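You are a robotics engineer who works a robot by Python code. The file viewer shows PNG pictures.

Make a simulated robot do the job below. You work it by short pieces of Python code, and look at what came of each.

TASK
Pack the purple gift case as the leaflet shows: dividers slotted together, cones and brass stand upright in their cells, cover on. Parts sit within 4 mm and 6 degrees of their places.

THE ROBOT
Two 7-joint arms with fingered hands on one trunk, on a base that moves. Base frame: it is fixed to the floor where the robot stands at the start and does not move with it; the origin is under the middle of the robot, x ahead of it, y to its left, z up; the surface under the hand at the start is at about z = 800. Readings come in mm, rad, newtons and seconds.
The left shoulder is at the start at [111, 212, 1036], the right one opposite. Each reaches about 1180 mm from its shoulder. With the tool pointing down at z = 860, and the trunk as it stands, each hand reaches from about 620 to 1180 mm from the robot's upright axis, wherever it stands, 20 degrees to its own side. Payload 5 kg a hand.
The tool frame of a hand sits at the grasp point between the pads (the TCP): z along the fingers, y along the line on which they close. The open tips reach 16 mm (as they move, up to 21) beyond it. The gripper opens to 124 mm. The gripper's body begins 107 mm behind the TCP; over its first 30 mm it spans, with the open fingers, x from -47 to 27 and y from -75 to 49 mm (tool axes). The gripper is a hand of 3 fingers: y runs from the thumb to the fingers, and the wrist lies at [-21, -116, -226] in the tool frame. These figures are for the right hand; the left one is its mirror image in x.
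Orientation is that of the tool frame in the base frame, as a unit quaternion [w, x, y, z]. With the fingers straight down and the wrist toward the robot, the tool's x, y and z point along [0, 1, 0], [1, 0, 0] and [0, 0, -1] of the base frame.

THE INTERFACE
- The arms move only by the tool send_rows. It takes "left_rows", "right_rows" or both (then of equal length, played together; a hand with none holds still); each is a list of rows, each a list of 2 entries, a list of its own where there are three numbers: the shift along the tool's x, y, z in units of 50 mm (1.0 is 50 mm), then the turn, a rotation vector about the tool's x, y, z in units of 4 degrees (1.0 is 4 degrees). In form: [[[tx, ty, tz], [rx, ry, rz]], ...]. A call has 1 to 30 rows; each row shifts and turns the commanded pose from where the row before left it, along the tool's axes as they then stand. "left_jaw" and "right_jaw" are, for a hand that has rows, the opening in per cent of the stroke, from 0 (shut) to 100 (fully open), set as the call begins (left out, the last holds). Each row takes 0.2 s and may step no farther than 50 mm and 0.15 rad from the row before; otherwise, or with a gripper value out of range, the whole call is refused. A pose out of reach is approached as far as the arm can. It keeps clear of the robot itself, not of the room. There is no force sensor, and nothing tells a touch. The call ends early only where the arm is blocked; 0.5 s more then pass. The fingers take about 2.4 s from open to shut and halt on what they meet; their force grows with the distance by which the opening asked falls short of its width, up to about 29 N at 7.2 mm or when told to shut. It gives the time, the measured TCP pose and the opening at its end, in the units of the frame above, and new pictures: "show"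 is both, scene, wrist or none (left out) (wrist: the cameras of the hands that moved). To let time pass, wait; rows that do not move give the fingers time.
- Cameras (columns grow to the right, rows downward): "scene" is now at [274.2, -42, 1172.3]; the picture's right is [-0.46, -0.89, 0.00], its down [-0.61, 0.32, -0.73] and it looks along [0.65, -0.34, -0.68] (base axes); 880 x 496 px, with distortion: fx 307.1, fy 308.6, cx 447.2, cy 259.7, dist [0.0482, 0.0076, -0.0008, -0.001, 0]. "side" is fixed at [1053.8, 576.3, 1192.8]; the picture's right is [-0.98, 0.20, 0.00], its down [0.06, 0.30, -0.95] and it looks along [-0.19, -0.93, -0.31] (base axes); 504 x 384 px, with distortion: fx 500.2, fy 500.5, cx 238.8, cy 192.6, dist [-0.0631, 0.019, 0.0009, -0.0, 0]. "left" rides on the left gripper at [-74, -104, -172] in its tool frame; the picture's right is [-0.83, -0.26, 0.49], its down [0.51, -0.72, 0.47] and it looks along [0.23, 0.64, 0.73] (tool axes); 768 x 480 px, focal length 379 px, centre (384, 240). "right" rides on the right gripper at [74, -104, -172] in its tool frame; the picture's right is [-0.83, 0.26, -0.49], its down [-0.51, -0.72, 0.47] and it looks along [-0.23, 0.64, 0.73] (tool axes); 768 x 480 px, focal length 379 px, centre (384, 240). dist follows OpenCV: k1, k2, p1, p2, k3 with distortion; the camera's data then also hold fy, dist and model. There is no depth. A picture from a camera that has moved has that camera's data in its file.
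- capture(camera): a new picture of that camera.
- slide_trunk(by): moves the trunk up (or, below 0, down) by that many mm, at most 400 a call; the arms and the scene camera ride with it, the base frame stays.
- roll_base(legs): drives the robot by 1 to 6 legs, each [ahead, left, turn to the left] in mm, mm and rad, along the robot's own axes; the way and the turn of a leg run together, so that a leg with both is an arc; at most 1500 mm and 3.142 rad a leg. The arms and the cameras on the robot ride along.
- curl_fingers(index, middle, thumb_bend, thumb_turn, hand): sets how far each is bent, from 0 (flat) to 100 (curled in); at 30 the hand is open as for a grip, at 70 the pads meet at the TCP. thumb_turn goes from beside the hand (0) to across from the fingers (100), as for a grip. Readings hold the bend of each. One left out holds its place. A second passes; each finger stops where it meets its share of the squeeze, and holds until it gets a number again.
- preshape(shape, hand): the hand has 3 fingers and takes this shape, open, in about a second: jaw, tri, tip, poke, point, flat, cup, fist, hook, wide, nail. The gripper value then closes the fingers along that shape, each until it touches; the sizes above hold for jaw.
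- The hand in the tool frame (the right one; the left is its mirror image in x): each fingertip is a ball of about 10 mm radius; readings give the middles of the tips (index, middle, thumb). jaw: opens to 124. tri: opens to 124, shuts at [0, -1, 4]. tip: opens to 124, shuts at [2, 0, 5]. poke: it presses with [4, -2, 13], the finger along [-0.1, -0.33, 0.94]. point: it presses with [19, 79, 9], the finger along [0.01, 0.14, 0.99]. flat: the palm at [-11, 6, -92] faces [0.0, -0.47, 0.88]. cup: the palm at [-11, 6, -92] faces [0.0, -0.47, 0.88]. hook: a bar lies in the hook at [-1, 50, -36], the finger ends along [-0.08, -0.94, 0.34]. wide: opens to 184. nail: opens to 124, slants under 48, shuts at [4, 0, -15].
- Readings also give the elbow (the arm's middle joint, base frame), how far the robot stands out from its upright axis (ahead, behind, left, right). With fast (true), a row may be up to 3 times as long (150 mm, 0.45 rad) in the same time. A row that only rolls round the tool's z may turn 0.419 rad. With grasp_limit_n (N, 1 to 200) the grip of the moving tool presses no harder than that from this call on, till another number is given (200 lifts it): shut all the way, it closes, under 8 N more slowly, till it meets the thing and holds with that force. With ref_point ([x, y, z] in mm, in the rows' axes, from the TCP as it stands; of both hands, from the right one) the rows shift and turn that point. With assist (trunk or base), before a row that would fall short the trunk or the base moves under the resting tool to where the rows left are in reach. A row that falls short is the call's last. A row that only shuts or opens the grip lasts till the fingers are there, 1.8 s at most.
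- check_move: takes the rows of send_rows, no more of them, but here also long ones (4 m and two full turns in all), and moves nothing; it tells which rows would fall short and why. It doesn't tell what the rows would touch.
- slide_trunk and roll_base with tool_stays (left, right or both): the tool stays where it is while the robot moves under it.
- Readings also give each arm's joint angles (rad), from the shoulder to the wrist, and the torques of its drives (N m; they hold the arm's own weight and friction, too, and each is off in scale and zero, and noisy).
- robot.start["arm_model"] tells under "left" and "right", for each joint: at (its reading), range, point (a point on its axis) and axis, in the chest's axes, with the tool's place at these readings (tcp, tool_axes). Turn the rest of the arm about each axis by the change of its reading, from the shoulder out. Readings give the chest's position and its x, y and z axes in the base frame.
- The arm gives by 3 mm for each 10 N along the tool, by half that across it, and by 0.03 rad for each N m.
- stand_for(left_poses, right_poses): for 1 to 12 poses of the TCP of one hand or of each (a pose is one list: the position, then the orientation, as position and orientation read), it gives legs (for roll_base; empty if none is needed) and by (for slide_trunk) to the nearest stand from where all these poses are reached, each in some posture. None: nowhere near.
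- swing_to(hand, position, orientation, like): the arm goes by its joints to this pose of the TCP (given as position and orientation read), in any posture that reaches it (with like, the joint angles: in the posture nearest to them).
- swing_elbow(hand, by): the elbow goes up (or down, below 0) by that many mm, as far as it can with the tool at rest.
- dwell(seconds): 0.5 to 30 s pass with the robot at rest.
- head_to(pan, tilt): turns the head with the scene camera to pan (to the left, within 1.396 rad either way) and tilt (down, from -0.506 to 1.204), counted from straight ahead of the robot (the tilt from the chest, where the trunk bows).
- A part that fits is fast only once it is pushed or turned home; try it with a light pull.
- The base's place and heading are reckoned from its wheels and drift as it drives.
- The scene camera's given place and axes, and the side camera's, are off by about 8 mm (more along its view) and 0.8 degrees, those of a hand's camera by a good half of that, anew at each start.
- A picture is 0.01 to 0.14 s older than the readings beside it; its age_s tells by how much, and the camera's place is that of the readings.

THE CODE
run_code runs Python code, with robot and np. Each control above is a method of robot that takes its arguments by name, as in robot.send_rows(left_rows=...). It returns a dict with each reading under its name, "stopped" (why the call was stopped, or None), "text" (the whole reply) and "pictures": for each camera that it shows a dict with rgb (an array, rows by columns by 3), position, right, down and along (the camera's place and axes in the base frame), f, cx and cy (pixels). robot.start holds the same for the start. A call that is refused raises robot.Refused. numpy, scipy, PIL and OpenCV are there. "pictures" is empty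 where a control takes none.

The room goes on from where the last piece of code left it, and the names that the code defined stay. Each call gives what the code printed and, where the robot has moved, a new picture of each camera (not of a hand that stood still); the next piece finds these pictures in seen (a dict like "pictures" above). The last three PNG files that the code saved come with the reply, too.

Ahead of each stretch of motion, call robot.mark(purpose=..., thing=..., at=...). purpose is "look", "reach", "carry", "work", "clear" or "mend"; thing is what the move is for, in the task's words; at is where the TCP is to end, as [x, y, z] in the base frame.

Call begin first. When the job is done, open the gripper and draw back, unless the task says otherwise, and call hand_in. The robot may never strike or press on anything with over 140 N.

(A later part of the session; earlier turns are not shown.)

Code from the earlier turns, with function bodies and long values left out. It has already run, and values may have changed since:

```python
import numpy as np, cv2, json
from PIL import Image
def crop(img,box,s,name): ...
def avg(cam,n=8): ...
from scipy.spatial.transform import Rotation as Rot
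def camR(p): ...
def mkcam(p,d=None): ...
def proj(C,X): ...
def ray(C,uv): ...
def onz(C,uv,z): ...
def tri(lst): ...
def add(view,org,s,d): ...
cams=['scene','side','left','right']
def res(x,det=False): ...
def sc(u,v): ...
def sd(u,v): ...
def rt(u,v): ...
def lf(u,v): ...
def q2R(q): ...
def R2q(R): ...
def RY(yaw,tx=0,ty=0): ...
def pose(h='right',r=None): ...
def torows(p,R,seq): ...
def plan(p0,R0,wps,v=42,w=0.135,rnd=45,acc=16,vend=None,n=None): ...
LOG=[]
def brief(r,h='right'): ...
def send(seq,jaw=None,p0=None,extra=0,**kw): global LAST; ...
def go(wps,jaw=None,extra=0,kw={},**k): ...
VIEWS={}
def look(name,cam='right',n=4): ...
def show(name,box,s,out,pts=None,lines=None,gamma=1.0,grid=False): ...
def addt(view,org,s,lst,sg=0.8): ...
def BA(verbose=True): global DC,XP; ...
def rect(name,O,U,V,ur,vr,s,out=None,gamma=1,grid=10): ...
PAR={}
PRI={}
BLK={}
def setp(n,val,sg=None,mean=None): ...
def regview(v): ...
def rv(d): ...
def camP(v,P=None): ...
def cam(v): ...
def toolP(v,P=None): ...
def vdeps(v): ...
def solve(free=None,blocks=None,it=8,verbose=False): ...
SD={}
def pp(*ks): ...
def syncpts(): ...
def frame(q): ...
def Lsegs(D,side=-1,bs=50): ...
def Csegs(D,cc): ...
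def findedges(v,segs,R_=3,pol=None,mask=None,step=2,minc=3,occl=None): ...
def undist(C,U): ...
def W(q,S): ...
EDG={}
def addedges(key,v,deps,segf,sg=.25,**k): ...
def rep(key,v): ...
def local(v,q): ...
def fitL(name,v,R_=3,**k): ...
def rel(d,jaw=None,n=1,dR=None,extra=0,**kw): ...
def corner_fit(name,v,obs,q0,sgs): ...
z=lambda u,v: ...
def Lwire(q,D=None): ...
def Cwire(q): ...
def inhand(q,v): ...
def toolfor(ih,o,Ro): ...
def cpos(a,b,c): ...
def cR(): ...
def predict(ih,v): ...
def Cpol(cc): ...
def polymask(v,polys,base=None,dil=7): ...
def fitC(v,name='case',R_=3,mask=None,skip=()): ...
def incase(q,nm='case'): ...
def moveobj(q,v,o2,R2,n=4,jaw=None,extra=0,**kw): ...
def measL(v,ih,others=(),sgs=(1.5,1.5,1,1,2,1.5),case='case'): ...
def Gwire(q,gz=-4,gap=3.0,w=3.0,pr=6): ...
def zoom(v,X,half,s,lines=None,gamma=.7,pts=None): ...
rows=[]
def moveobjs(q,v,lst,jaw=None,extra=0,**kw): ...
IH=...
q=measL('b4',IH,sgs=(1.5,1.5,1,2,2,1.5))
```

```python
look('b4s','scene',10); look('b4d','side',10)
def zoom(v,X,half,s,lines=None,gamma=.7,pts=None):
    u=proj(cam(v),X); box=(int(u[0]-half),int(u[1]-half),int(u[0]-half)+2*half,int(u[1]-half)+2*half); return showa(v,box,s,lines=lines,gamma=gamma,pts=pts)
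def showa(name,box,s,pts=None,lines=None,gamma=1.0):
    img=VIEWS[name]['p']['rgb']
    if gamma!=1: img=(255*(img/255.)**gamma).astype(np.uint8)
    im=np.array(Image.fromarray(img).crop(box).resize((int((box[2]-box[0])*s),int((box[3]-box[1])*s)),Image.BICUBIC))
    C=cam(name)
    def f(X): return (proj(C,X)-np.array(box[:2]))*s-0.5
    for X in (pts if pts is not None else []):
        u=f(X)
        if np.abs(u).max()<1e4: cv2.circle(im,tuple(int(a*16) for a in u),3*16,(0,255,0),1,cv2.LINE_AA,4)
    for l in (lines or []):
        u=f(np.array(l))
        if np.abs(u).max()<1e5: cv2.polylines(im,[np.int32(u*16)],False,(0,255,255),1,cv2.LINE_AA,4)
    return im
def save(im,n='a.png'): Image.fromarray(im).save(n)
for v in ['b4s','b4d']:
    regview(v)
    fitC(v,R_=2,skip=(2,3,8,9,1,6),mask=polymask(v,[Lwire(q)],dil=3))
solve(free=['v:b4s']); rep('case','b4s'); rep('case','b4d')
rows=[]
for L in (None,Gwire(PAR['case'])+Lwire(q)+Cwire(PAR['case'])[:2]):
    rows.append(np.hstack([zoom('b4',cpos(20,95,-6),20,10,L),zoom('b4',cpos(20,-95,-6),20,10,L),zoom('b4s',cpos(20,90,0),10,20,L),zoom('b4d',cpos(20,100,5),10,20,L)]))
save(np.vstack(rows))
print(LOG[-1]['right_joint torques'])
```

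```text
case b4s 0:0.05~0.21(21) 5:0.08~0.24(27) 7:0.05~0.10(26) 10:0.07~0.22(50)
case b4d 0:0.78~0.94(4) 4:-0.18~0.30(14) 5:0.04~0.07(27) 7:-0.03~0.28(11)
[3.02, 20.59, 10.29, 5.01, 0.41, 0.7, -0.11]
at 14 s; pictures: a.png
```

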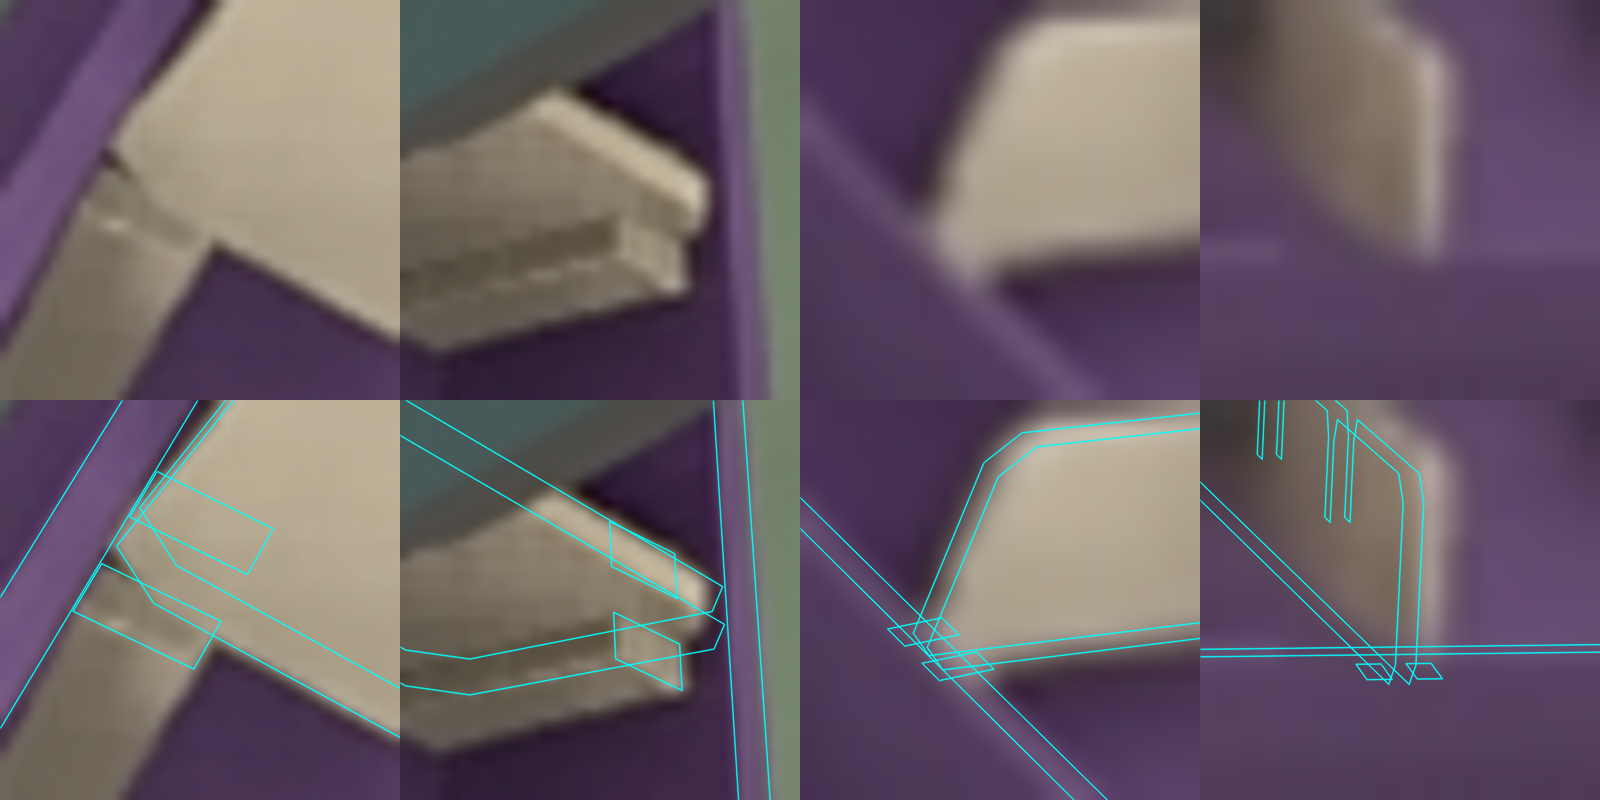

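```python
save(np.vstack([np.hstack([zoom(v,cpos(-20,97,-10),24,8,gamma=.8) for v in ['b1','b2','b3','b4']]),np.hstack([zoom(v,cpos(-20,-97,-12),24,8,gamma=.8) for v in ['b1','b2','b3','b4']])]),'a.png')
L=Lwire(PAR['hb1'])
save(np.vstack([np.hstack([zoom('b1',frame(PAR['hb1'])[0]+cR()@np.array([0,b,-12]),30,8,l,gamma=.8) for b in (88,-90)]+[zoom('b1s',frame(PAR['hb1'])[0]+cR()@np.array([0,b,-12]),12,20,l,gamma=.8) for b in (88,)]) for l in (None,L)]),'b.png')
```

```text
at 14 s; pictures: a.png, b.png
```

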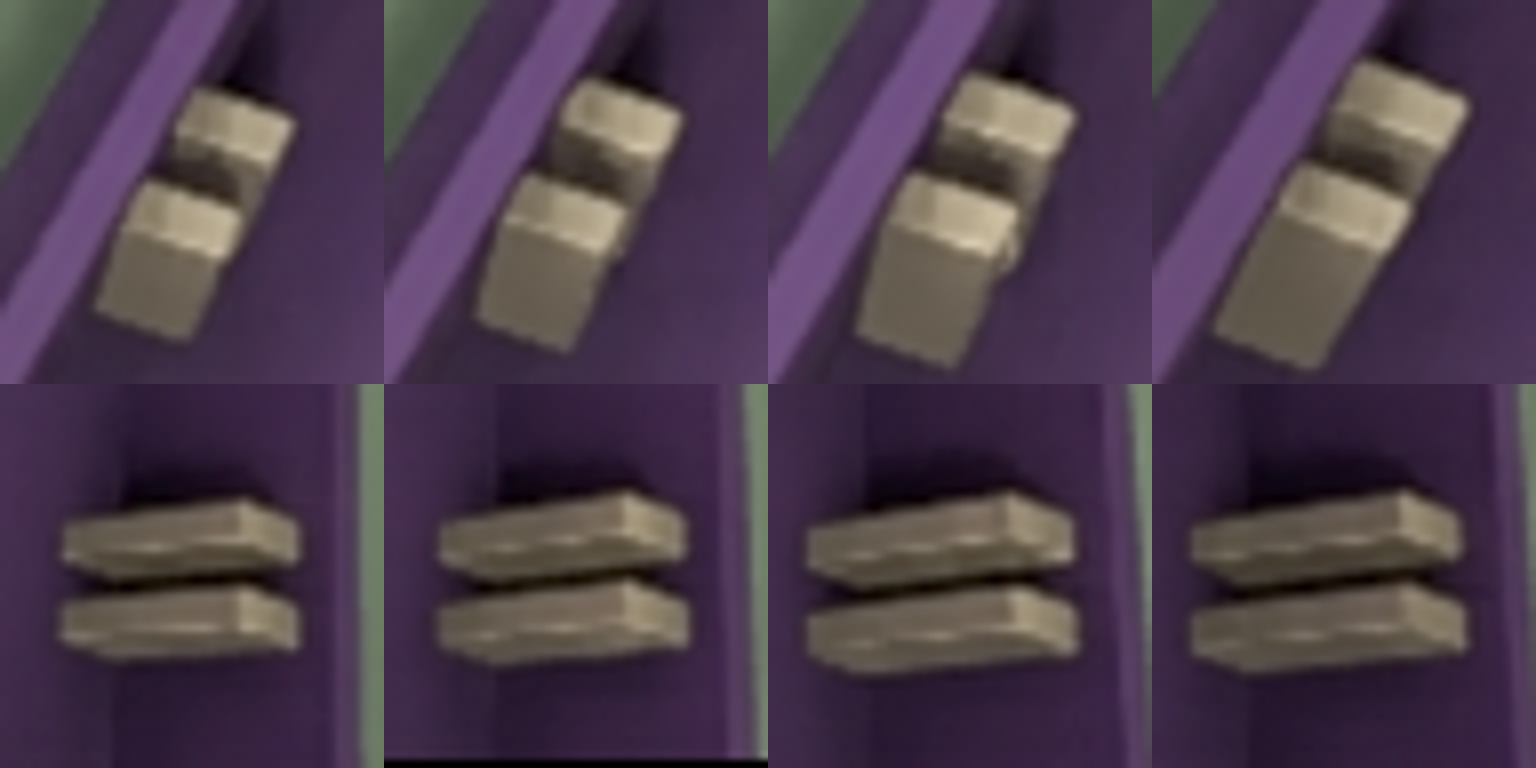

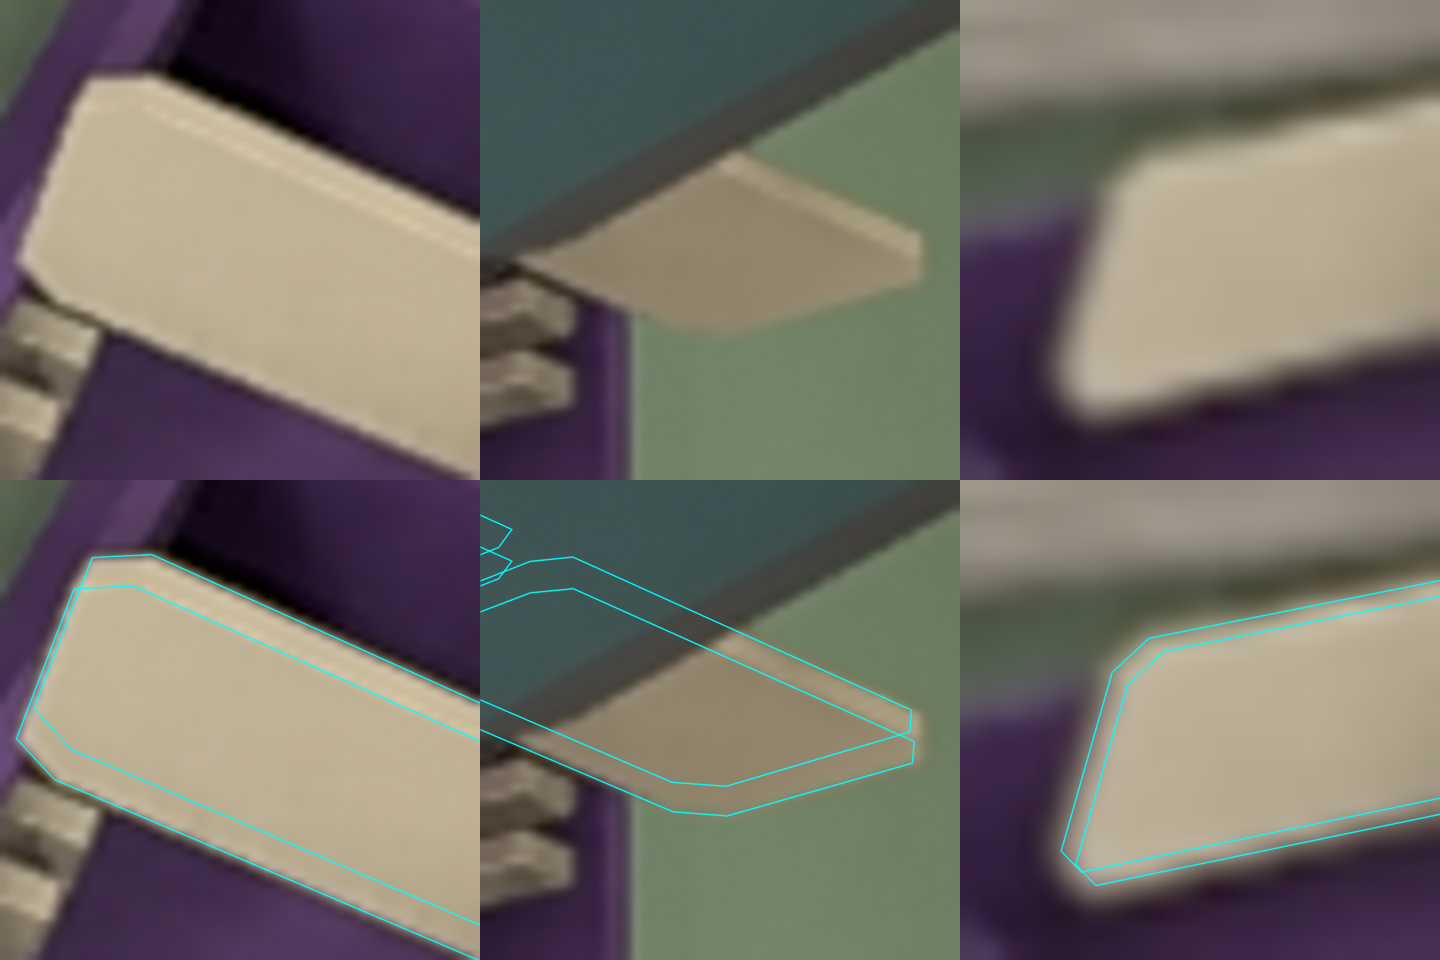

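```python
from matplotlib.path import Path as MP
```

```text
Traceback (most recent call last):
  File "code26", line 2, in <module>
    from matplotlib.path import Path as MP
ModuleNotFoundError: No module named 'matplotlib'
at 14 s; pictures: none, as the robot has not moved
```

```python
o,R=frame(PAR['L2'])
ims=[rect('a2',o-1.0*R[:,0]+R[:,1]*78,-R[:,1],[0,0,1],(-26,28),(-30,8),16,grid=5),rect('a2',o-1.0*R[:,0]+R[:,1]*-85,-R[:,1],[0,0,1],(-10,20),(-30,8),16,grid=5)]
save(np.hstack(ims))
```

```text
at 14 s; pictures: a.png
```

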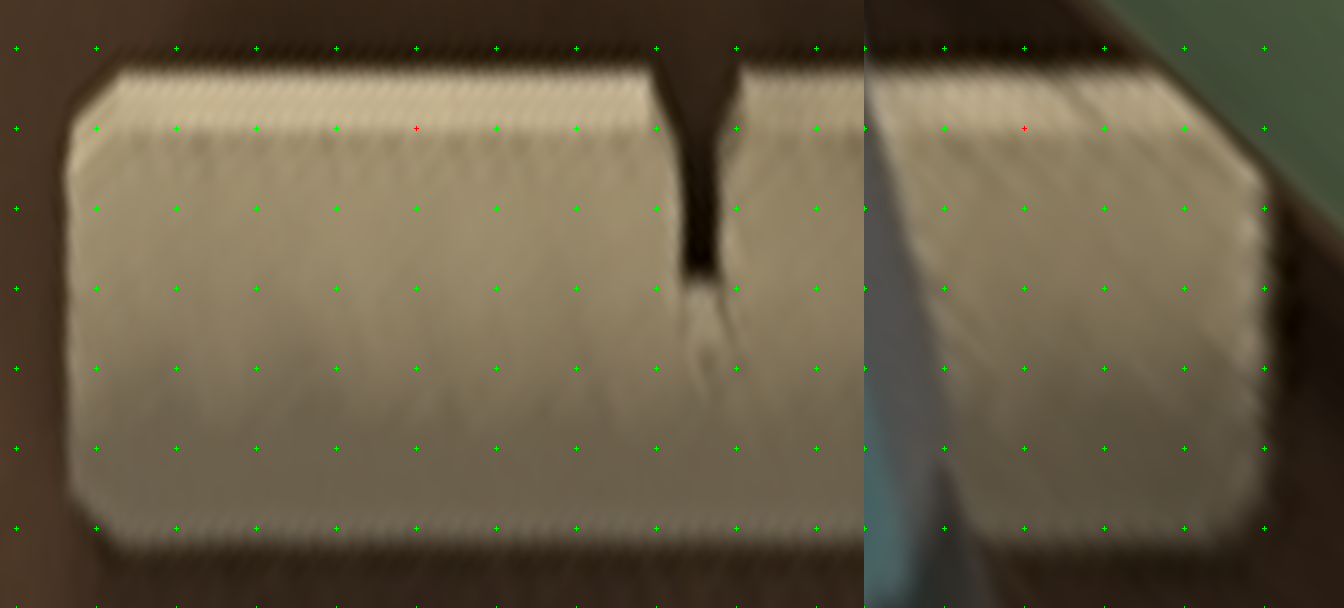

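```python
import inspect
setp('Ldim',[199.2,25.6,2.1,40,2.8,5.9,13,3,4.5],[1,1,.4,.1,.4,.5,1,.5,1])
def Lprof(D):
    L,H,t,pi,sw,cw,sd,ch,cd=D; pts=[(-L/2,-ch),(-L/2+ch,0)]
    for k in (-1.5,-.5,.5,1.5): pts+=[(k*pi-cw/2,0),(k*pi-sw/2,-cd),(k*pi-sw/2,-sd),(k*pi+sw/2,-sd),(k*pi+sw/2,-cd),(k*pi+cw/2,0)]
    pts+=[(L/2-ch,0),(L/2,-ch),(L/2,-H+ch),(L/2-ch,-H),(-L/2+ch,-H),(-L/2,-H+ch)]
    return np.array(pts),t   # clockwise
def wire(q,prof):
    pts,t=prof; o,R=frame(q); return [[o+R@np.array([s*t/2,b,c]) for b,c in list(pts)+[pts[0]]] for s in (-1,1)]
def Lwire(q): return wire(q,Lprof(PAR['Ldim']))
def psegs(prof,sel):
    pts,t=prof; A=pts; B=np.roll(pts,-1,0); T=B-A; ln=np.linalg.norm(T,axis=1,keepdims=True); T=T/ln; N=np.c_[-T[:,1],T[:,0]]
    i,s,m=sel; i=i.astype(int); A2=A[i]+T[i]*m[:,None]; B2=B[i]-T[i]*m[:,None]; x=(s*t/2)[:,None]
    return np.stack([np.c_[x,A2],np.c_[x,B2],np.c_[0*x,N[i]]],1)
def choose(prof,cc,mmpp):
    pts,t=prof; A=pts; B=np.roll(pts,-1,0); T=B-A; ln=np.linalg.norm(T,axis=1); T=T/ln[:,None]; N=np.c_[-T[:,1],T[:,0]]; side=np.sign(cc[0]); I=[];S=[];M=[]
    poly=(pts*1).astype(np.float32).reshape(-1,1,2)
    for i in range(len(pts)):
        m=min(1.6*mmpp,ln[i]*.3)
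        if ln[i]<4*mmpp: continue
        facing=(cc[1:]-(A[i]+B[i])/2)@N[i]>0; s=-side if facing else side
        # need free background beside the edge
        mid=np.r_[s*t/2,(A[i]+B[i])/2]; d=mid-cc; ok=True
        for off in (0.3,3*mmpp):
            for xx in (-t/2,t/2):
                P_=mid+np.r_[0,N[i]]*off; P_=P_+d*(xx-P_[0])/d[0]
                if cv2.pointPolygonTest(poly,(float(P_[1]),float(P_[2])),False)>0: ok=False
        if ok: I.append(i);S.append(s);M.append(m)
    return np.array(I,float),np.array(S,float),np.array(M)
for c in cams: setp('bias:'+c,[0.0],[.3])
def addedges(key,v,deps,segf,sg=.25,bias=False,**k):
    E=findedges(v,segf(PAR),**k); C=cam(v)
    if not E: BLK.pop((key,v),None); return
    I=np.concatenate([[i]*len(u) for i,u in E.items()]); U=np.vstack(list(E.values())); Xn=undist(C,U)
    wt=np.concatenate([[min(1,np.sqrt(8/len(u)))]*len(u) for u in E.values()]); bn='bias:'+VIEWS[v]['cam']
    def f(P):
        C=camP(v,P); S=segf(P); A=(S[:,0]-C['c'])@C['R']; B=(S[:,1]-C['c'])@C['R']; n=np.cross(A,B); n/=np.linalg.norm(n[:,:2],axis=1)[:,None]
        n*=np.sign(np.sum(n*(S[:,2]@C['R']),1))[:,None]
        return (np.sum(n[I]*Xn,1)*C['f']-(P[bn][0] if bias else 0))/sg*wt
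    BLK[(key,v)]=(vdeps(v)+deps+([bn] if bias else []),f); EDG[(key,v)]=(I,U,wt/sg,segf)
def fitP(name,v,dim,pf,R_=3,pol=1,keep=None,**k):
    cc=local(v,PAR[name]); mmpp=np.linalg.norm(cc)/cam(v)['f']; sel=choose(pf(PAR[dim]),cc,mmpp)
    if keep is not None:
        ok=np.array([keep(int(i)) for i in sel[0]]); sel=tuple(a[ok] for a in sel)
    addedges(name,v,[name,dim],lambda P:W(P[name],psegs(pf(P[dim]),sel)),R_=R_,pol=pol,bias=True,step=1.5,**k); SEL[(name,v)]=sel[0].astype(int)
SEL={}
def fitL(name,v,R_=3,**k): fitP(name,v,'Ldim',Lprof,R_,**k)
def rep(key,v):
    if (key,v) not in BLK: return
    I,U,wt,_=EDG[(key,v)]; r=BLK[(key,v)][1](PAR)/wt; nm=SEL.get((key,v))
    print(key,v,' '.join(f'{i if nm is None else nm[i]}:{np.median(r[I==i]):.2f}({(I==i).sum()})' for i in np.unique(I)))
for k in [k for k in BLK if k[0] in('h3','hb2','hb3','hb4')]: BLK.pop(k)
PRI['hb1']=(PAR['hb1'].copy(),np.array([5,5,5,3,4,3.]))
TAN=(0.9,0.2,0.4)
for R_ in (2,1.5):
    for v in ['a1','a2','0scene']: fitL('L2',v,R_)
    fitL('L1','0right',R_)
    fitL('hb1','b1',R_,pol=TAN); regview('b1s')
    fitC('b1s',R_=2,skip=(2,3,8,9,1,6),mask=polymask('b1s',[Lwire(PAR['hb1'])],dil=3))
    ms=np.zeros((496,880),np.uint8); ms[150:208,598:645]=1
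    fitL('hb1','b1s',R_,pol=TAN,mask=ms,minc=8)
    solve()
for k in [('L2','a1'),('L2','a2'),('L2','0scene'),('L1','0right'),('hb1','b1'),('hb1','b1s')]: rep(*k)
pp('Ldim','Cdim','bias:right','bias:scene','case','L2','cam:right','cam:side'); print(incase(PAR['hb1']))
```

```text
Traceback (most recent call last):
  File "code28", line 48, in fitL
    def fitL(name,v,R_=3,**k): fitP(name,v,'Ldim',Lprof,R_,**k)
                               ~~~~^^^^^^^^^^^^^^^^^^^^^^^^^^^^
  File "code28", line 46, in fitP
    addedges(name,v,[name,dim],lambda P:W(P[name],psegs(pf(P[dim]),sel)),R_=R_,pol=pol,bias=True,step=1.5,**k); SEL[(name,v)]=sel[0].astype(int)
    ~~~~~~~~^^^^^^^^^^^^^^^^^^^^^^^^^^^^^^^^^^^^^^^^^^^^^^^^^^^^^^^^^^^^^^^^^^^^^^^^^^^^^^^^^^^^^^^^^^^^^^^^^^
  File "code28", line 33, in addedges
    E=findedges(v,segf(PAR),**k); C=cam(v)
  File "code14", line 35, in findedges
    pl=pol[i] if hasattr(pol,'__len__') else pol
       ~~~^^^
IndexError: tuple index out of range
at 14 s; pictures: none, as the robot has not moved
```

```python
def fitP(name,v,dim,pf,R_=3,pol=1,keep=None,**k):
    cc=local(v,PAR[name]); mmpp=np.linalg.norm(cc)/cam(v)['f']; sel=choose(pf(PAR[dim]),cc,mmpp)
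    if keep is not None:
        ok=np.array([keep(int(i)) for i in sel[0]]); sel=tuple(a[ok] for a in sel)
    addedges(name,v,[name,dim],lambda P:W(P[name],psegs(pf(P[dim]),sel)),R_=R_,pol=[pol]*len(sel[0]),bias=True,step=1.5,**k); SEL[(name,v)]=sel[0].astype(int)
for R_ in (2,1.5):
    for v in ['a1','a2','0scene']: fitL('L2',v,R_)
    fitL('L1','0right',R_)
    fitL('hb1','b1',R_,pol=TAN); regview('b1s')
    fitC('b1s',R_=2,skip=(2,3,8,9,1,6),mask=polymask('b1s',[Lwire(PAR['hb1'])],dil=3))
    ms=np.zeros((496,880),np.uint8); ms[150:208,598:645]=1
    fitL('hb1','b1s',R_,pol=TAN,mask=ms,minc=8)
    solve()
for k in [('L2','a1'),('L2','a2'),('L2','0scene'),('L1','0right'),('hb1','b1'),('hb1','b1s')]: rep(*k)
pp('Ldim','Cdim','bias:right','bias:scene','case','L2','cam:right','cam:side'); print(incase(PAR['hb1']))
```

```text
L2 a1 1:0.11(24) 2:0.05(1) 7:-0.15(10) 8:-0.02(1) 13:0.04(28) 14:-0.01(1) 19:0.07(30) 20:-0.08(1) 21:0.14(2) 24:0.02(1) 25:0.03(32) 26:-0.16(1) 27:-0.05(6) 28:-0.02(1) 29:0.08(164) 30:-0.03(1) 31:0.07(8)
L2 a2 0:0.03(1) 1:0.00(11) 16:-0.33(1) 18:0.15(1) 19:-0.02(40) 20:-0.03(2) 21:0.00(5) 22:0.22(1) 23:-0.01(5) 24:-0.14(2) 25:-0.02(43) 26:0.03(2) 27:0.01(12) 28:-0.05(2) 29:-0.03(96) 30:0.04(2) 31:-0.02(14)
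L2 0scene 1:0.12(10) 7:-0.01(10) 13:-0.03(11) 19:0.04(11) 25:-0.08(11) 27:0.06(4) 29:-0.01(72) 31:-0.09(3)
L1 0right 1:0.07(12) 7:-0.05(14) 13:-0.04(15) 19:-0.04(18) 25:-0.02(20) 27:0.03(6) 29:-0.08(101) 31:0.05(5)
hb1 b1 0:0.55(1) 1:-0.25(5) 18:-0.10(1) 19:0.09(40) 20:0.14(2) 21:-0.16(5) 22:0.01(1) 23:0.04(5) 24:0.00(2) 25:0.03(45) 26:-0.12(3) 27:0.02(12) 28:0.13(2) 29:-0.02(89) 30:-0.36(2) 31:0.02(14)
hb1 b1s 1:0.11(6) 19:-0.07(5) 25:0.03(8) 27:-0.06(3) 29:0.09(23) 31:-0.16(4)
Ldim [199.39  25.86   2.36  40.06   2.72   6.17  13.57   3.15   4.25] ± [0.29 0.24 0.12 0.06 0.1  0.29 0.17 0.1  0.39]
Cdim [125.66 205.57   2.87  26.38 137.75 217.35   2.97  40.  ] ± [0.23 0.41 0.02 0.64 0.29 0.4  0.66 0.15]
bias:right [-0.1] ± [0.09]
bias:scene [0.] ± [0.06]
case [ 552.43 -566.63  832.78    0.05   -0.02  -10.4 ] ± [0.52 0.6  0.78 0.04 0.05 0.08]
L2 [681.95 -96.64 830.39  -0.04   0.01 -17.73] ± [0.58 0.64 0.81 0.05 0.05 0.09]
cam:right [-2.61  3.38  3.71 -0.18 -0.07  0.06] ± [0.45 0.47 0.87 0.09 0.09 0.09]
cam:side [-1.46  4.1  -2.36  0.85 -0.39  0.27] ± [1.79 1.2  2.   0.07 0.08 0.1 ]
[19.7   0.52 37.13 -0.42  1.35 -0.07]
at 14 s; pictures: none, as the robot has not moved
```

```python
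def casehide(case='case',extra=()):
    """occlusion test: hidden by the case's walls or close to the guide ribs"""
    def f(c,X):
        o,R=frame(PAR[case]); cc=R.T@(c-o); Y=(X-o)@R; d=cc-Y
        hid=np.zeros(len(X),bool)
        for z in (0,):
            t=(z-Y[:,2])/d[:,2]; Z=Y+d*t[:,None]
            hid|=(Y[:,2]<1.5)&((np.abs(Z[:,0])>58.5)|(np.abs(Z[:,1])>98.5))
        for t in np.linspace(-25,40,66):
            Z=Y+d/np.linalg.norm(d,axis=1)[:,None]*t
            hid|=(Z[:,2]<-3)&(Z[:,2]>-30)&(np.abs(Z[:,1])>93)&(np.abs(Z[:,1])<100)&(np.abs(np.abs(Z[:,0])-20)<5.3)
        return hid
    return f
def handmask(v,r=14):
    """mask of the right hand in a fixed camera"""
    p,R=toolP(v); polys=[]
    for pts in ([(-27,-6,16),(20,-6,16),(-27,22,16),(20,22,16),(-30,55,-45),(25,55,-45),(-30,5,-45),(25,5,-45)],[(-13,-24,17),(13,-24,17),(-13,0,17),(13,0,17),(-20,-60,-50),(20,-60,-50),(-20,-15,-50),(20,-15,-50)],[(x,y,z) for x in (-37,31) for y in (-75,60) for z in (-45,-160)]):
        polys.append([p+R@np.array(a,float) for a in pts])
    return polymask(v,polys,dil=3)
VIEWS['b4s']['with']='b4'; VIEWS['b4d']['with']='b4'
setp('hb4',PAR['hb4']+[-1,0,1,.8,0,.5],[5,5,5,3,4,3.])
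for R_ in (3,2,1.5):
    fitC('b4',R_=2,mask=polymask('b4',[Lwire(PAR['hb4'])]))
    fitL('hb4','b4',R_,pol=TAN,occl=casehide())
    fitL('hb4','b4s',1.5,pol=TAN,occl=casehide(),mask=handmask('b4s'),minc=8)
    fitL('hb4','b4d',1.5,pol=TAN,occl=casehide(),mask=handmask('b4d'),minc=8)
    solve(free=['hb4','v:b4','v:b4s'])
for v in ['b4','b4s','b4d']: rep('hb4',v)
def ends(q,case='case'):
    o,R=frame(PAR[case]); o2,R2=frame(q); H=PAR['Ldim'][1]
    print('in case',incase(q,case),'left foot',R.T@(o2+R2@np.array([0,96,-H])-o),'right foot',R.T@(o2+R2@np.array([0,-96,-H])-o))
ends(PAR['hb4']); pp('hb4'); q=PAR['hb4']
L=Gwire(PAR['case'])+Lwire(q)+Cwire(PAR['case'])[:2]
save(np.hstack([zoom('b4',cpos(20,95,-6),20,10,L),zoom('b4',cpos(20,-95,-6),20,10,L),zoom('b4s',cpos(20,90,0),10,20,L),zoom('b4d',cpos(20,100,5),10,20,L)]))
```

```text
hb4 b4 0:-0.04(1) 19:-0.04(35) 20:0.04(3) 22:0.10(1) 24:0.02(2) 25:-0.05(46) 26:0.24(3) 27:-0.01(10) 29:-0.03(84)
hb4 b4s 25:0.07(7) 27:0.03(3) 29:0.11(28)
hb4 b4d 27:0.45(2) 29:-0.02(3)
in case [18.81 -1.68 11.45  6.6  -1.36  0.54] left foot [18.38 96.66 -3.21] right foot [ 20.44 -94.06 -25.26]
hb4 [ 570.62 -571.68  844.23    6.64   -1.41   -9.86] ± [0.11 0.05 0.14 0.09 0.16 0.08]
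at 14 s; pictures: a.png
```

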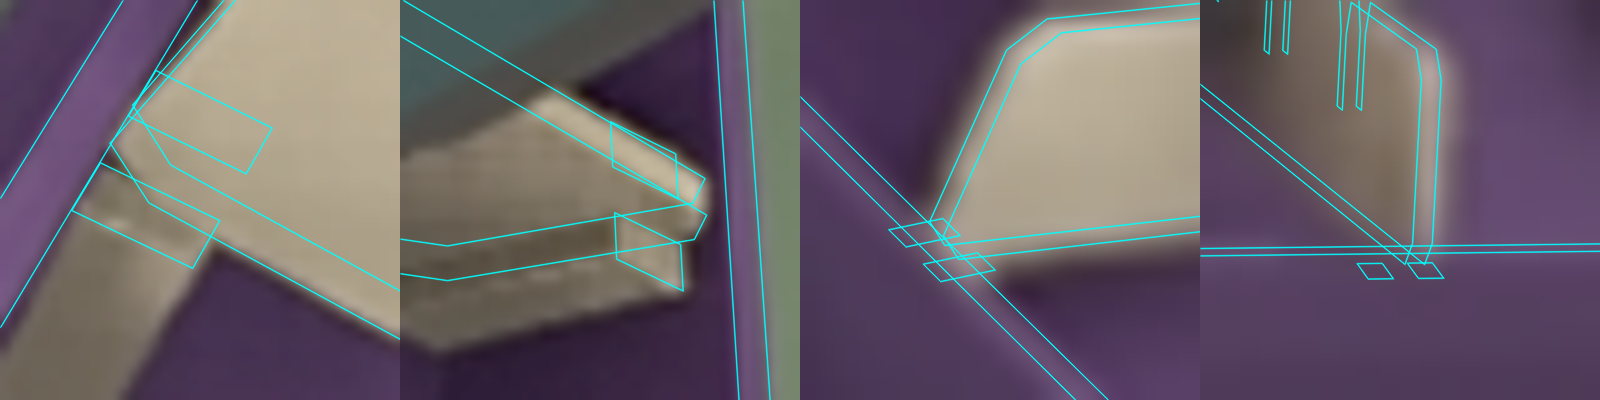

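```python
cmd_p,cmd_R=toolfor(IH,cpos(20,0,4),cR()@rv((0,.1,.15)))
p,R=toolP('b4'); print('commanded - actual',cmd_p-p,np.degrees(Rot.from_matrix(cmd_R@R.T).as_rotvec()))
def byfeet(lf,rz,lean=0,b=0,ra=20):
    """divider pose in the case from left foot (a,z) and right foot (ra,rz)"""
    H=PAR['Ldim'][1]; roll=np.degrees(np.arcsin((lf[1]-rz)/192)); yaw=-np.degrees((lf[0]-ra)/192)
    Rr=rv([0,0,yaw])@rv([roll,lean,0]); mid=np.array([(lf[0]+ra)/2,b,(lf[1]+rz)/2])
    return cpos(*(mid+Rr@np.array([0,0,H]))),cR()@Rr
IH=inhand(PAR['hb4'],'b4')
robot.mark(purpose='mend',thing='long divider',at=list(cpos(24,4,17)))
seq=[toolfor(IH,*byfeet((18.4,-3.5),-25,-1.2,1.2)),toolfor(IH,*byfeet((18.6,-2.5),-21,-.8,1.0)),toolfor(IH,*byfeet((19.4,-2.2),-16,-.3,.7)),toolfor(IH,*byfeet((20,-2.2),-12,0,.4))]
r=send(seq,p0=(cmd_p,cmd_R))
def meas3(v,ih,others=(),sgs=(2,2,2,3,3,2),case='case',dim='Ldim',pf=None,pol=TAN,R0=4):
    pf=pf or Lprof
    look(v); look(v+'s','scene',8); look(v+'d','side',8); VIEWS[v+'s']['with']=v; VIEWS[v+'d']['with']=v; regview(v+'s'); regview(v+'d')
    q=predict(ih,v); nm='h'+v; setp(nm,q,sgs); PRI['v:'+v+'d']=(np.zeros(6),np.array([1.,1,1,.001,.001,.001]))
    for R_ in (R0,2.5,1.5):
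        ws=[wire(PAR[nm],pf(PAR[dim]))]+list(others)
        fitC(v,case,R_=R_,mask=polymask(v,ws))
        for u in (v+'s',v+'d'): fitC(u,case,R_=2,skip=(2,3,8,9,1,6),mask=polymask(u,ws,base=handmask(u),dil=3))
        fitP(nm,v,dim,pf,R_,pol=pol,occl=casehide(case))
        if R_<R0:
            for u in (v+'s',v+'d'): fitP(nm,u,dim,pf,1.5,pol=pol,occl=casehide(case),mask=handmask(u),minc=8)
        solve(free=[nm,'v:'+v,'v:'+v+'s','v:'+v+'d'])
    rep(case,v)
    for u in (v,v+'s',v+'d'): rep(nm,u)
    pp('v:'+v,'v:'+v+'d'); print('inhand',inhand(PAR[nm],v)[0],'sd',SD[nm])
    return PAR[nm]
def endpics(v,q,a=20):
    L=Gwire(PAR['case'],gz=-3.4)+Lwire(q)
    save(np.vstack([np.hstack([zoom(v,cpos(a,95,-3),20,10,l),zoom(v,cpos(a,-95,-3),20,10,l),zoom(v+'s',cpos(a,90,0),10,20,l),zoom(v+'d',cpos(a,100,5),10,20,l)]) for l in (None,L)]))
q=meas3('b5',IH); ends(q); endpics('b5',q)
```

```text
commanded - actual [-0.38  1.1  -7.51] [ 0.1   0.32 -0.  ]
t 15.6 stop None p [ 576.4 -567.3  850.2] rpy [ -7.03  -1.87 -15.69] gap 2.1 tips [[7.2, 4.0, 2.9], [-15.5, 6.8, 4.2], [-1.4, -11.6, 3.5]] elbow [60.7, -683.8, 969.3]
case b5 0:0.01(61) 1:-0.08(137) 2:0.06(60) 3:0.17(112) 5:0.06(144) 6:-0.05(53) 7:0.01(38) 8:-0.05(63) 9:-0.06(37) 10:0.04(30)
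hb5 b5 0:0.30(1) 1:-0.14(2) 19:0.00(37) 20:-0.00(3) 22:0.00(1) 24:-0.14(2) 25:-0.03(46) 26:0.13(3) 27:-0.06(12) 29:-0.02(86) 31:-0.05(12)
hb5 b5s 19:0.04(1) 25:0.16(8) 27:0.06(3) 29:0.10(23)
hb5 b5d 27:0.09(3) 29:-0.03(4)
v:b5 [ 0.12 -0.26 -0.28  0.17 -0.04  0.48] ± [0.04 0.03 0.05 0.04 0.05 0.03]
v:b5d [-0.5   0.39 -0.2  -0.    0.   -0.  ] ± [0.4  0.87 0.36 0.   0.   0.  ]
inhand [-5.15 -2.95 -2.42] sd [0.09 0.06 0.14 0.08 0.15 0.05]
in case [20.43 -1.1  20.06  1.03  0.51 -0.15] left foot [20.45 95.35 -4.07] right foot [ 19.95 -96.62  -7.52]
at 16 s; pictures: scene, right, side, a.png
```

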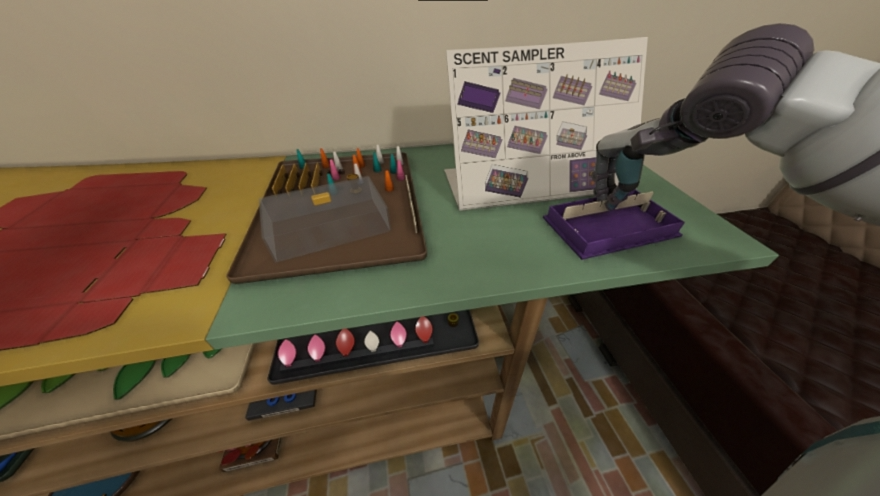

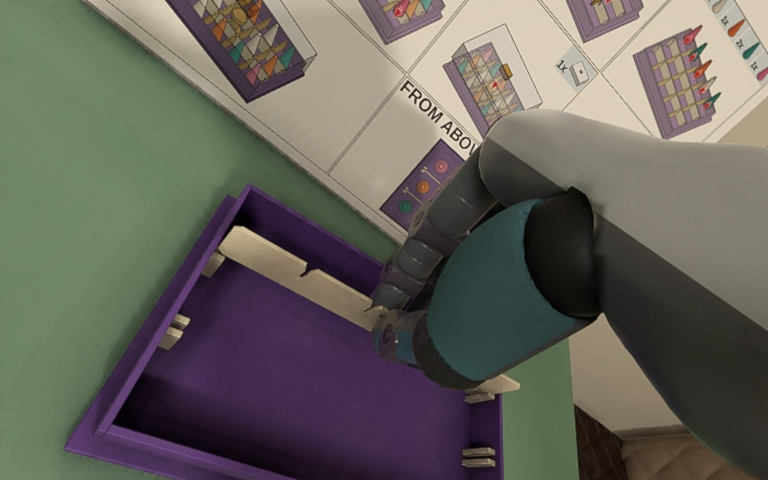

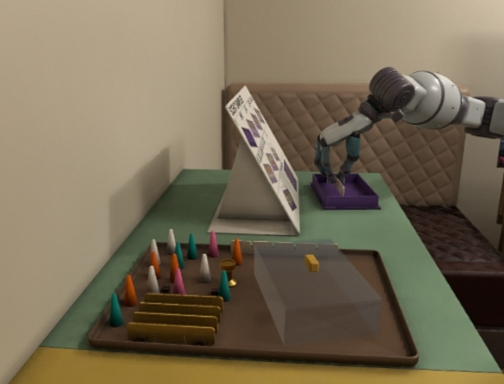

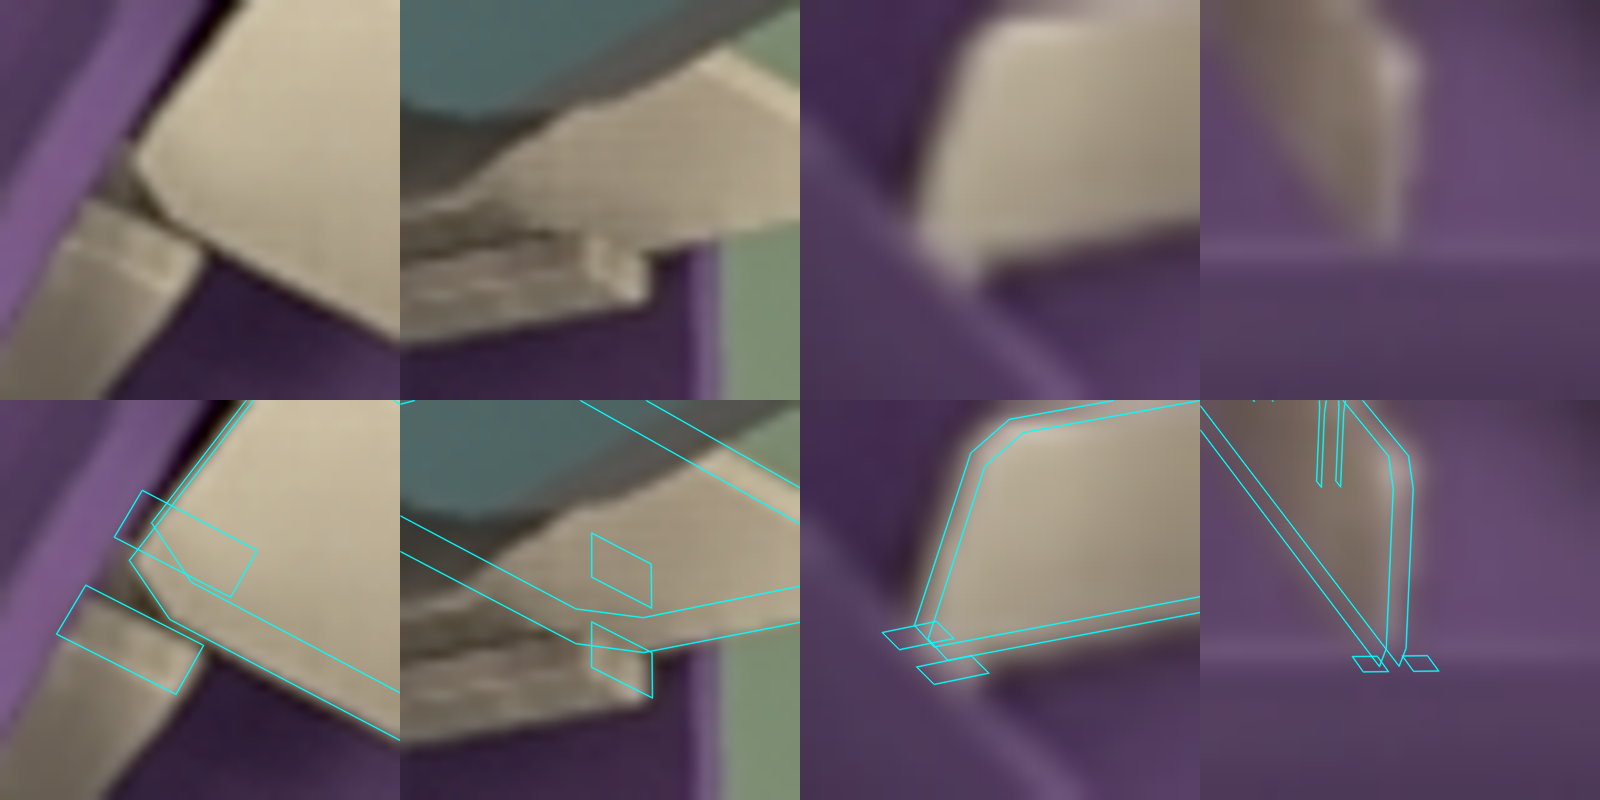

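```python
IH=inhand(PAR['hb5'],'b5')
robot.mark(purpose='work',thing='long divider',at=list(cpos(24,4,-6)))
seq=[toolfor(IH,*byfeet(*a)) for a in [((20.3,-5.5),-8,.4,-.4),((20.0,-7.5),-9,.3,-.2),((19.7,-9.5),-10,.2,-.1),((19.7,-11.5),-11,.1,0),((20,-13.5),-13,0,0)]]
r=send(seq,p0=toolP('b5'))
q=meas3('b6',IH); ends(q); endpics('b6',q)
```

```text
t 17.0 stop None p [ 575.9 -564.1  843.2] rpy [ -8.32  -2.74 -15.05] gap 2.1 tips [[7.2, 4.0, 2.9], [-15.5, 6.8, 4.2], [-1.4, -11.6, 3.5]] elbow [56.9, -683.9, 969.4]
case b6 0:-0.01(58) 1:-0.22(116) 2:0.12(57) 3:0.07(107) 5:0.24(146) 6:-0.02(57) 7:0.05(39) 8:-0.08(66) 9:-0.02(37) 10:-0.14(33)
hb6 b6 0:0.23(1) 1:-0.08(4) 19:0.03(38) 20:-3.10(3) 24:4.37(2) 25:0.01(48) 27:0.12(9) 29:-0.05(84) 31:-0.04(11)
hb6 b6s 25:0.00(8) 27:-0.42(2) 29:0.19(16)
hb6 b6d 29:-2.89(1)
v:b6 [ 0.28  0.26 -0.26  0.05 -0.08  0.28] ± [0.04 0.03 0.05 0.03 0.04 0.03]
v:b6d [-0.12  0.18  0.04 -0.    0.    0.  ] ± [0.42 0.89 0.36 0.   0.   0.  ]
inhand [-4.59 -3.72 -4.13] sd [0.18 0.06 0.25 0.14 0.17 0.1 ]
in case [18.65  3.39 14.72 -0.8  -0.63 -0.19] left foot [ 19.26  99.02 -12.47] right foot [ 18.6  -92.96  -9.81]
at 17 s; pictures: scene, right, side, a.png
```

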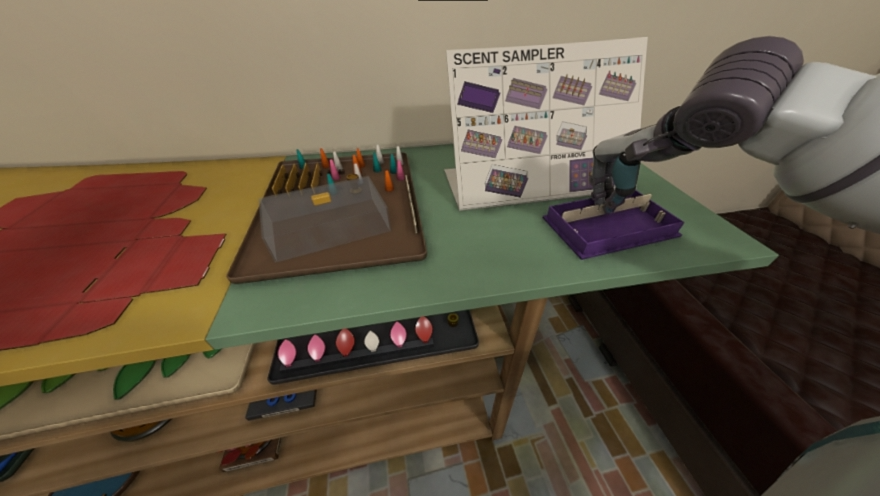

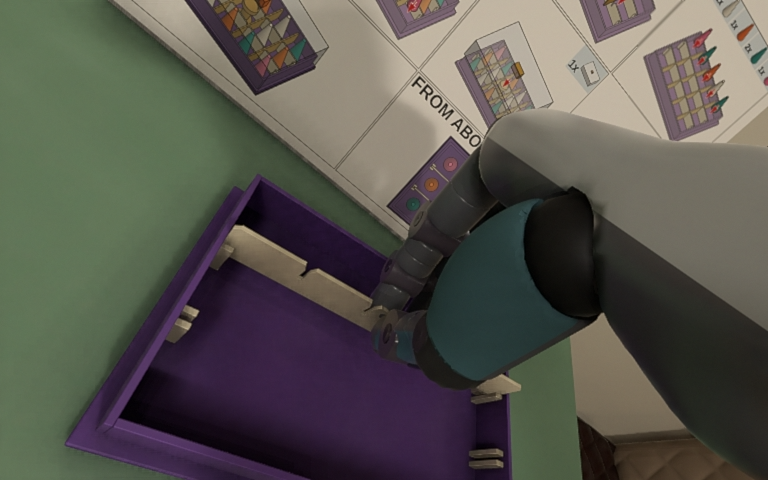

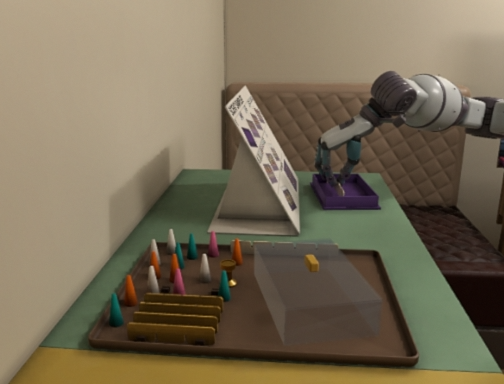

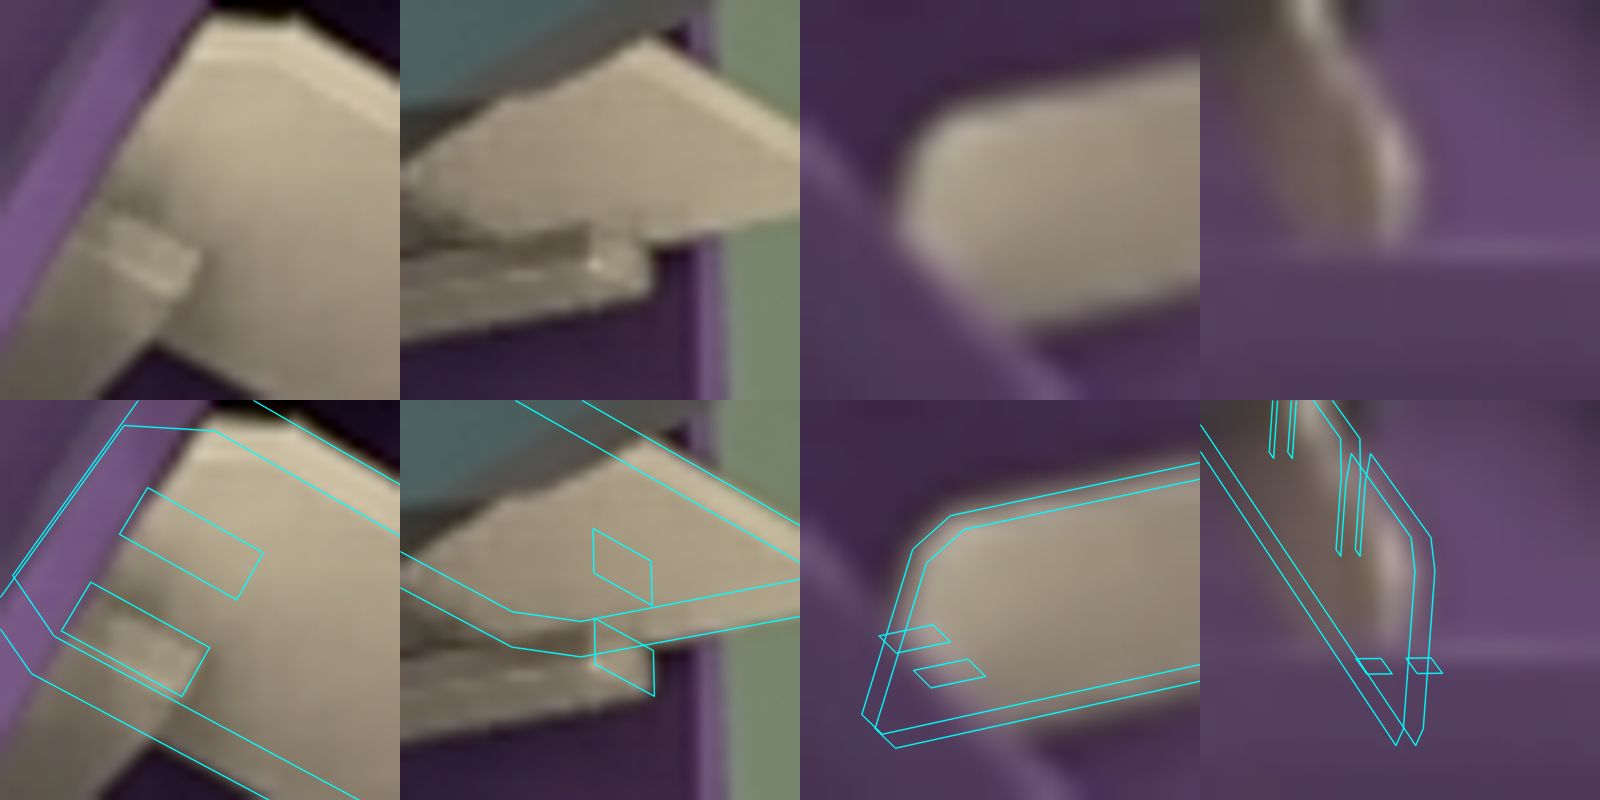

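```python
def casehide(case='case',extra=()):
    def f(c,X):
        o,R=frame(PAR[case]); cc=R.T@(c-o); Y=(X-o)@R; d=cc-Y
        t=-Y[:,2]/d[:,2]; Z=Y+d*t[:,None]; m=max(2.2,1.3*np.linalg.norm(cc)/380)
        hid=(Y[:,2]<1.5)&((np.abs(Z[:,0])>60-m)|(np.abs(Z[:,1])>100-m))
        hid|=(Y[:,2]<12)&((np.abs(Z[:,0])>60-m)|(np.abs(Z[:,1])>100-m))&(np.abs(Z[:,0])<63+m)&(np.abs(Z[:,1])<103+m)
        for t in np.linspace(-25,40,66):
            Z=Y+d/np.linalg.norm(d,axis=1)[:,None]*t
            hid|=(Z[:,2]<-3)&(Z[:,2]>-30)&(np.abs(Z[:,1])>93)&(np.abs(Z[:,1])<100)&(np.abs(np.abs(Z[:,0])-20)<5.3)
        return hid
    return f
q=predict(IH,'b6'); ends(q)
seq=[toolfor(IH,*byfeet(*a)) for a in [((20,-17),-14,0,0),((20,-20),-19,0,0),((20,-24),-24,0,0),((20,-27.5),-27.5,0,0),((20,-30),-30,0,0),((20,-31),-31,0,0)]]
r=send(seq,p0=toolP('b6'))
q=meas3('b7',IH,sgs=(1,1,1.5,1.5,2,1),R0=3); ends(q); endpics('b7',q)
print(r['right_joint torques'])
```

```text
in case [19.43  2.53 13.15 -0.35 -0.18  0.41] left foot [ 18.83  98.36 -13.3 ] right foot [ 20.2  -93.63 -12.12]
t 18.7 stop None p [ 577.  -567.9  828.9] rpy [ -7.86  -2.38 -15.48] gap 2.2 tips [[7.2, 4.0, 2.9], [-15.5, 6.8, 4.2], [-1.4, -11.6, 3.5]] elbow [50.7, -680.9, 971.5]
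case b7 0:0.10(56) 1:-0.02(148) 2:-0.20(55) 3:-0.21(117) 5:-0.41(155) 6:0.68(51) 7:-0.08(52) 8:0.37(62) 9:0.11(47)
hb7 b7 0:0.01(1) 19:0.03(36) 20:-0.07(3) 22:-0.04(1) 24:-0.06(2) 25:-0.03(43) 29:-0.02(84)
hb7 b7s 25:0.10(7) 29:0.07(14)
v:b7 [ 2.27  1.09 -2.16 -0.26  0.95  0.88] ± [0.05 0.02 0.05 0.05 0.08 0.03]
v:b7d [-0.97  0.58 -0.53  0.    0.   -0.  ] ± [0.44 0.89 0.37 0.   0.   0.  ]
inhand [-5.97 -4.17 -4.63] sd [0.24 0.23 0.37 0.16 0.22 0.12]
in case [21.74 -0.24 -0.72 -0.25  0.59 -0.08] left foot [ 21.6   95.65 -27.  ] right foot [ 21.34 -96.35 -26.15]
[3.87, 19.41, 10.52, 4.63, 0.24, 0.51, -0.04]
at 19 s; pictures: scene, right, side, a.png
```

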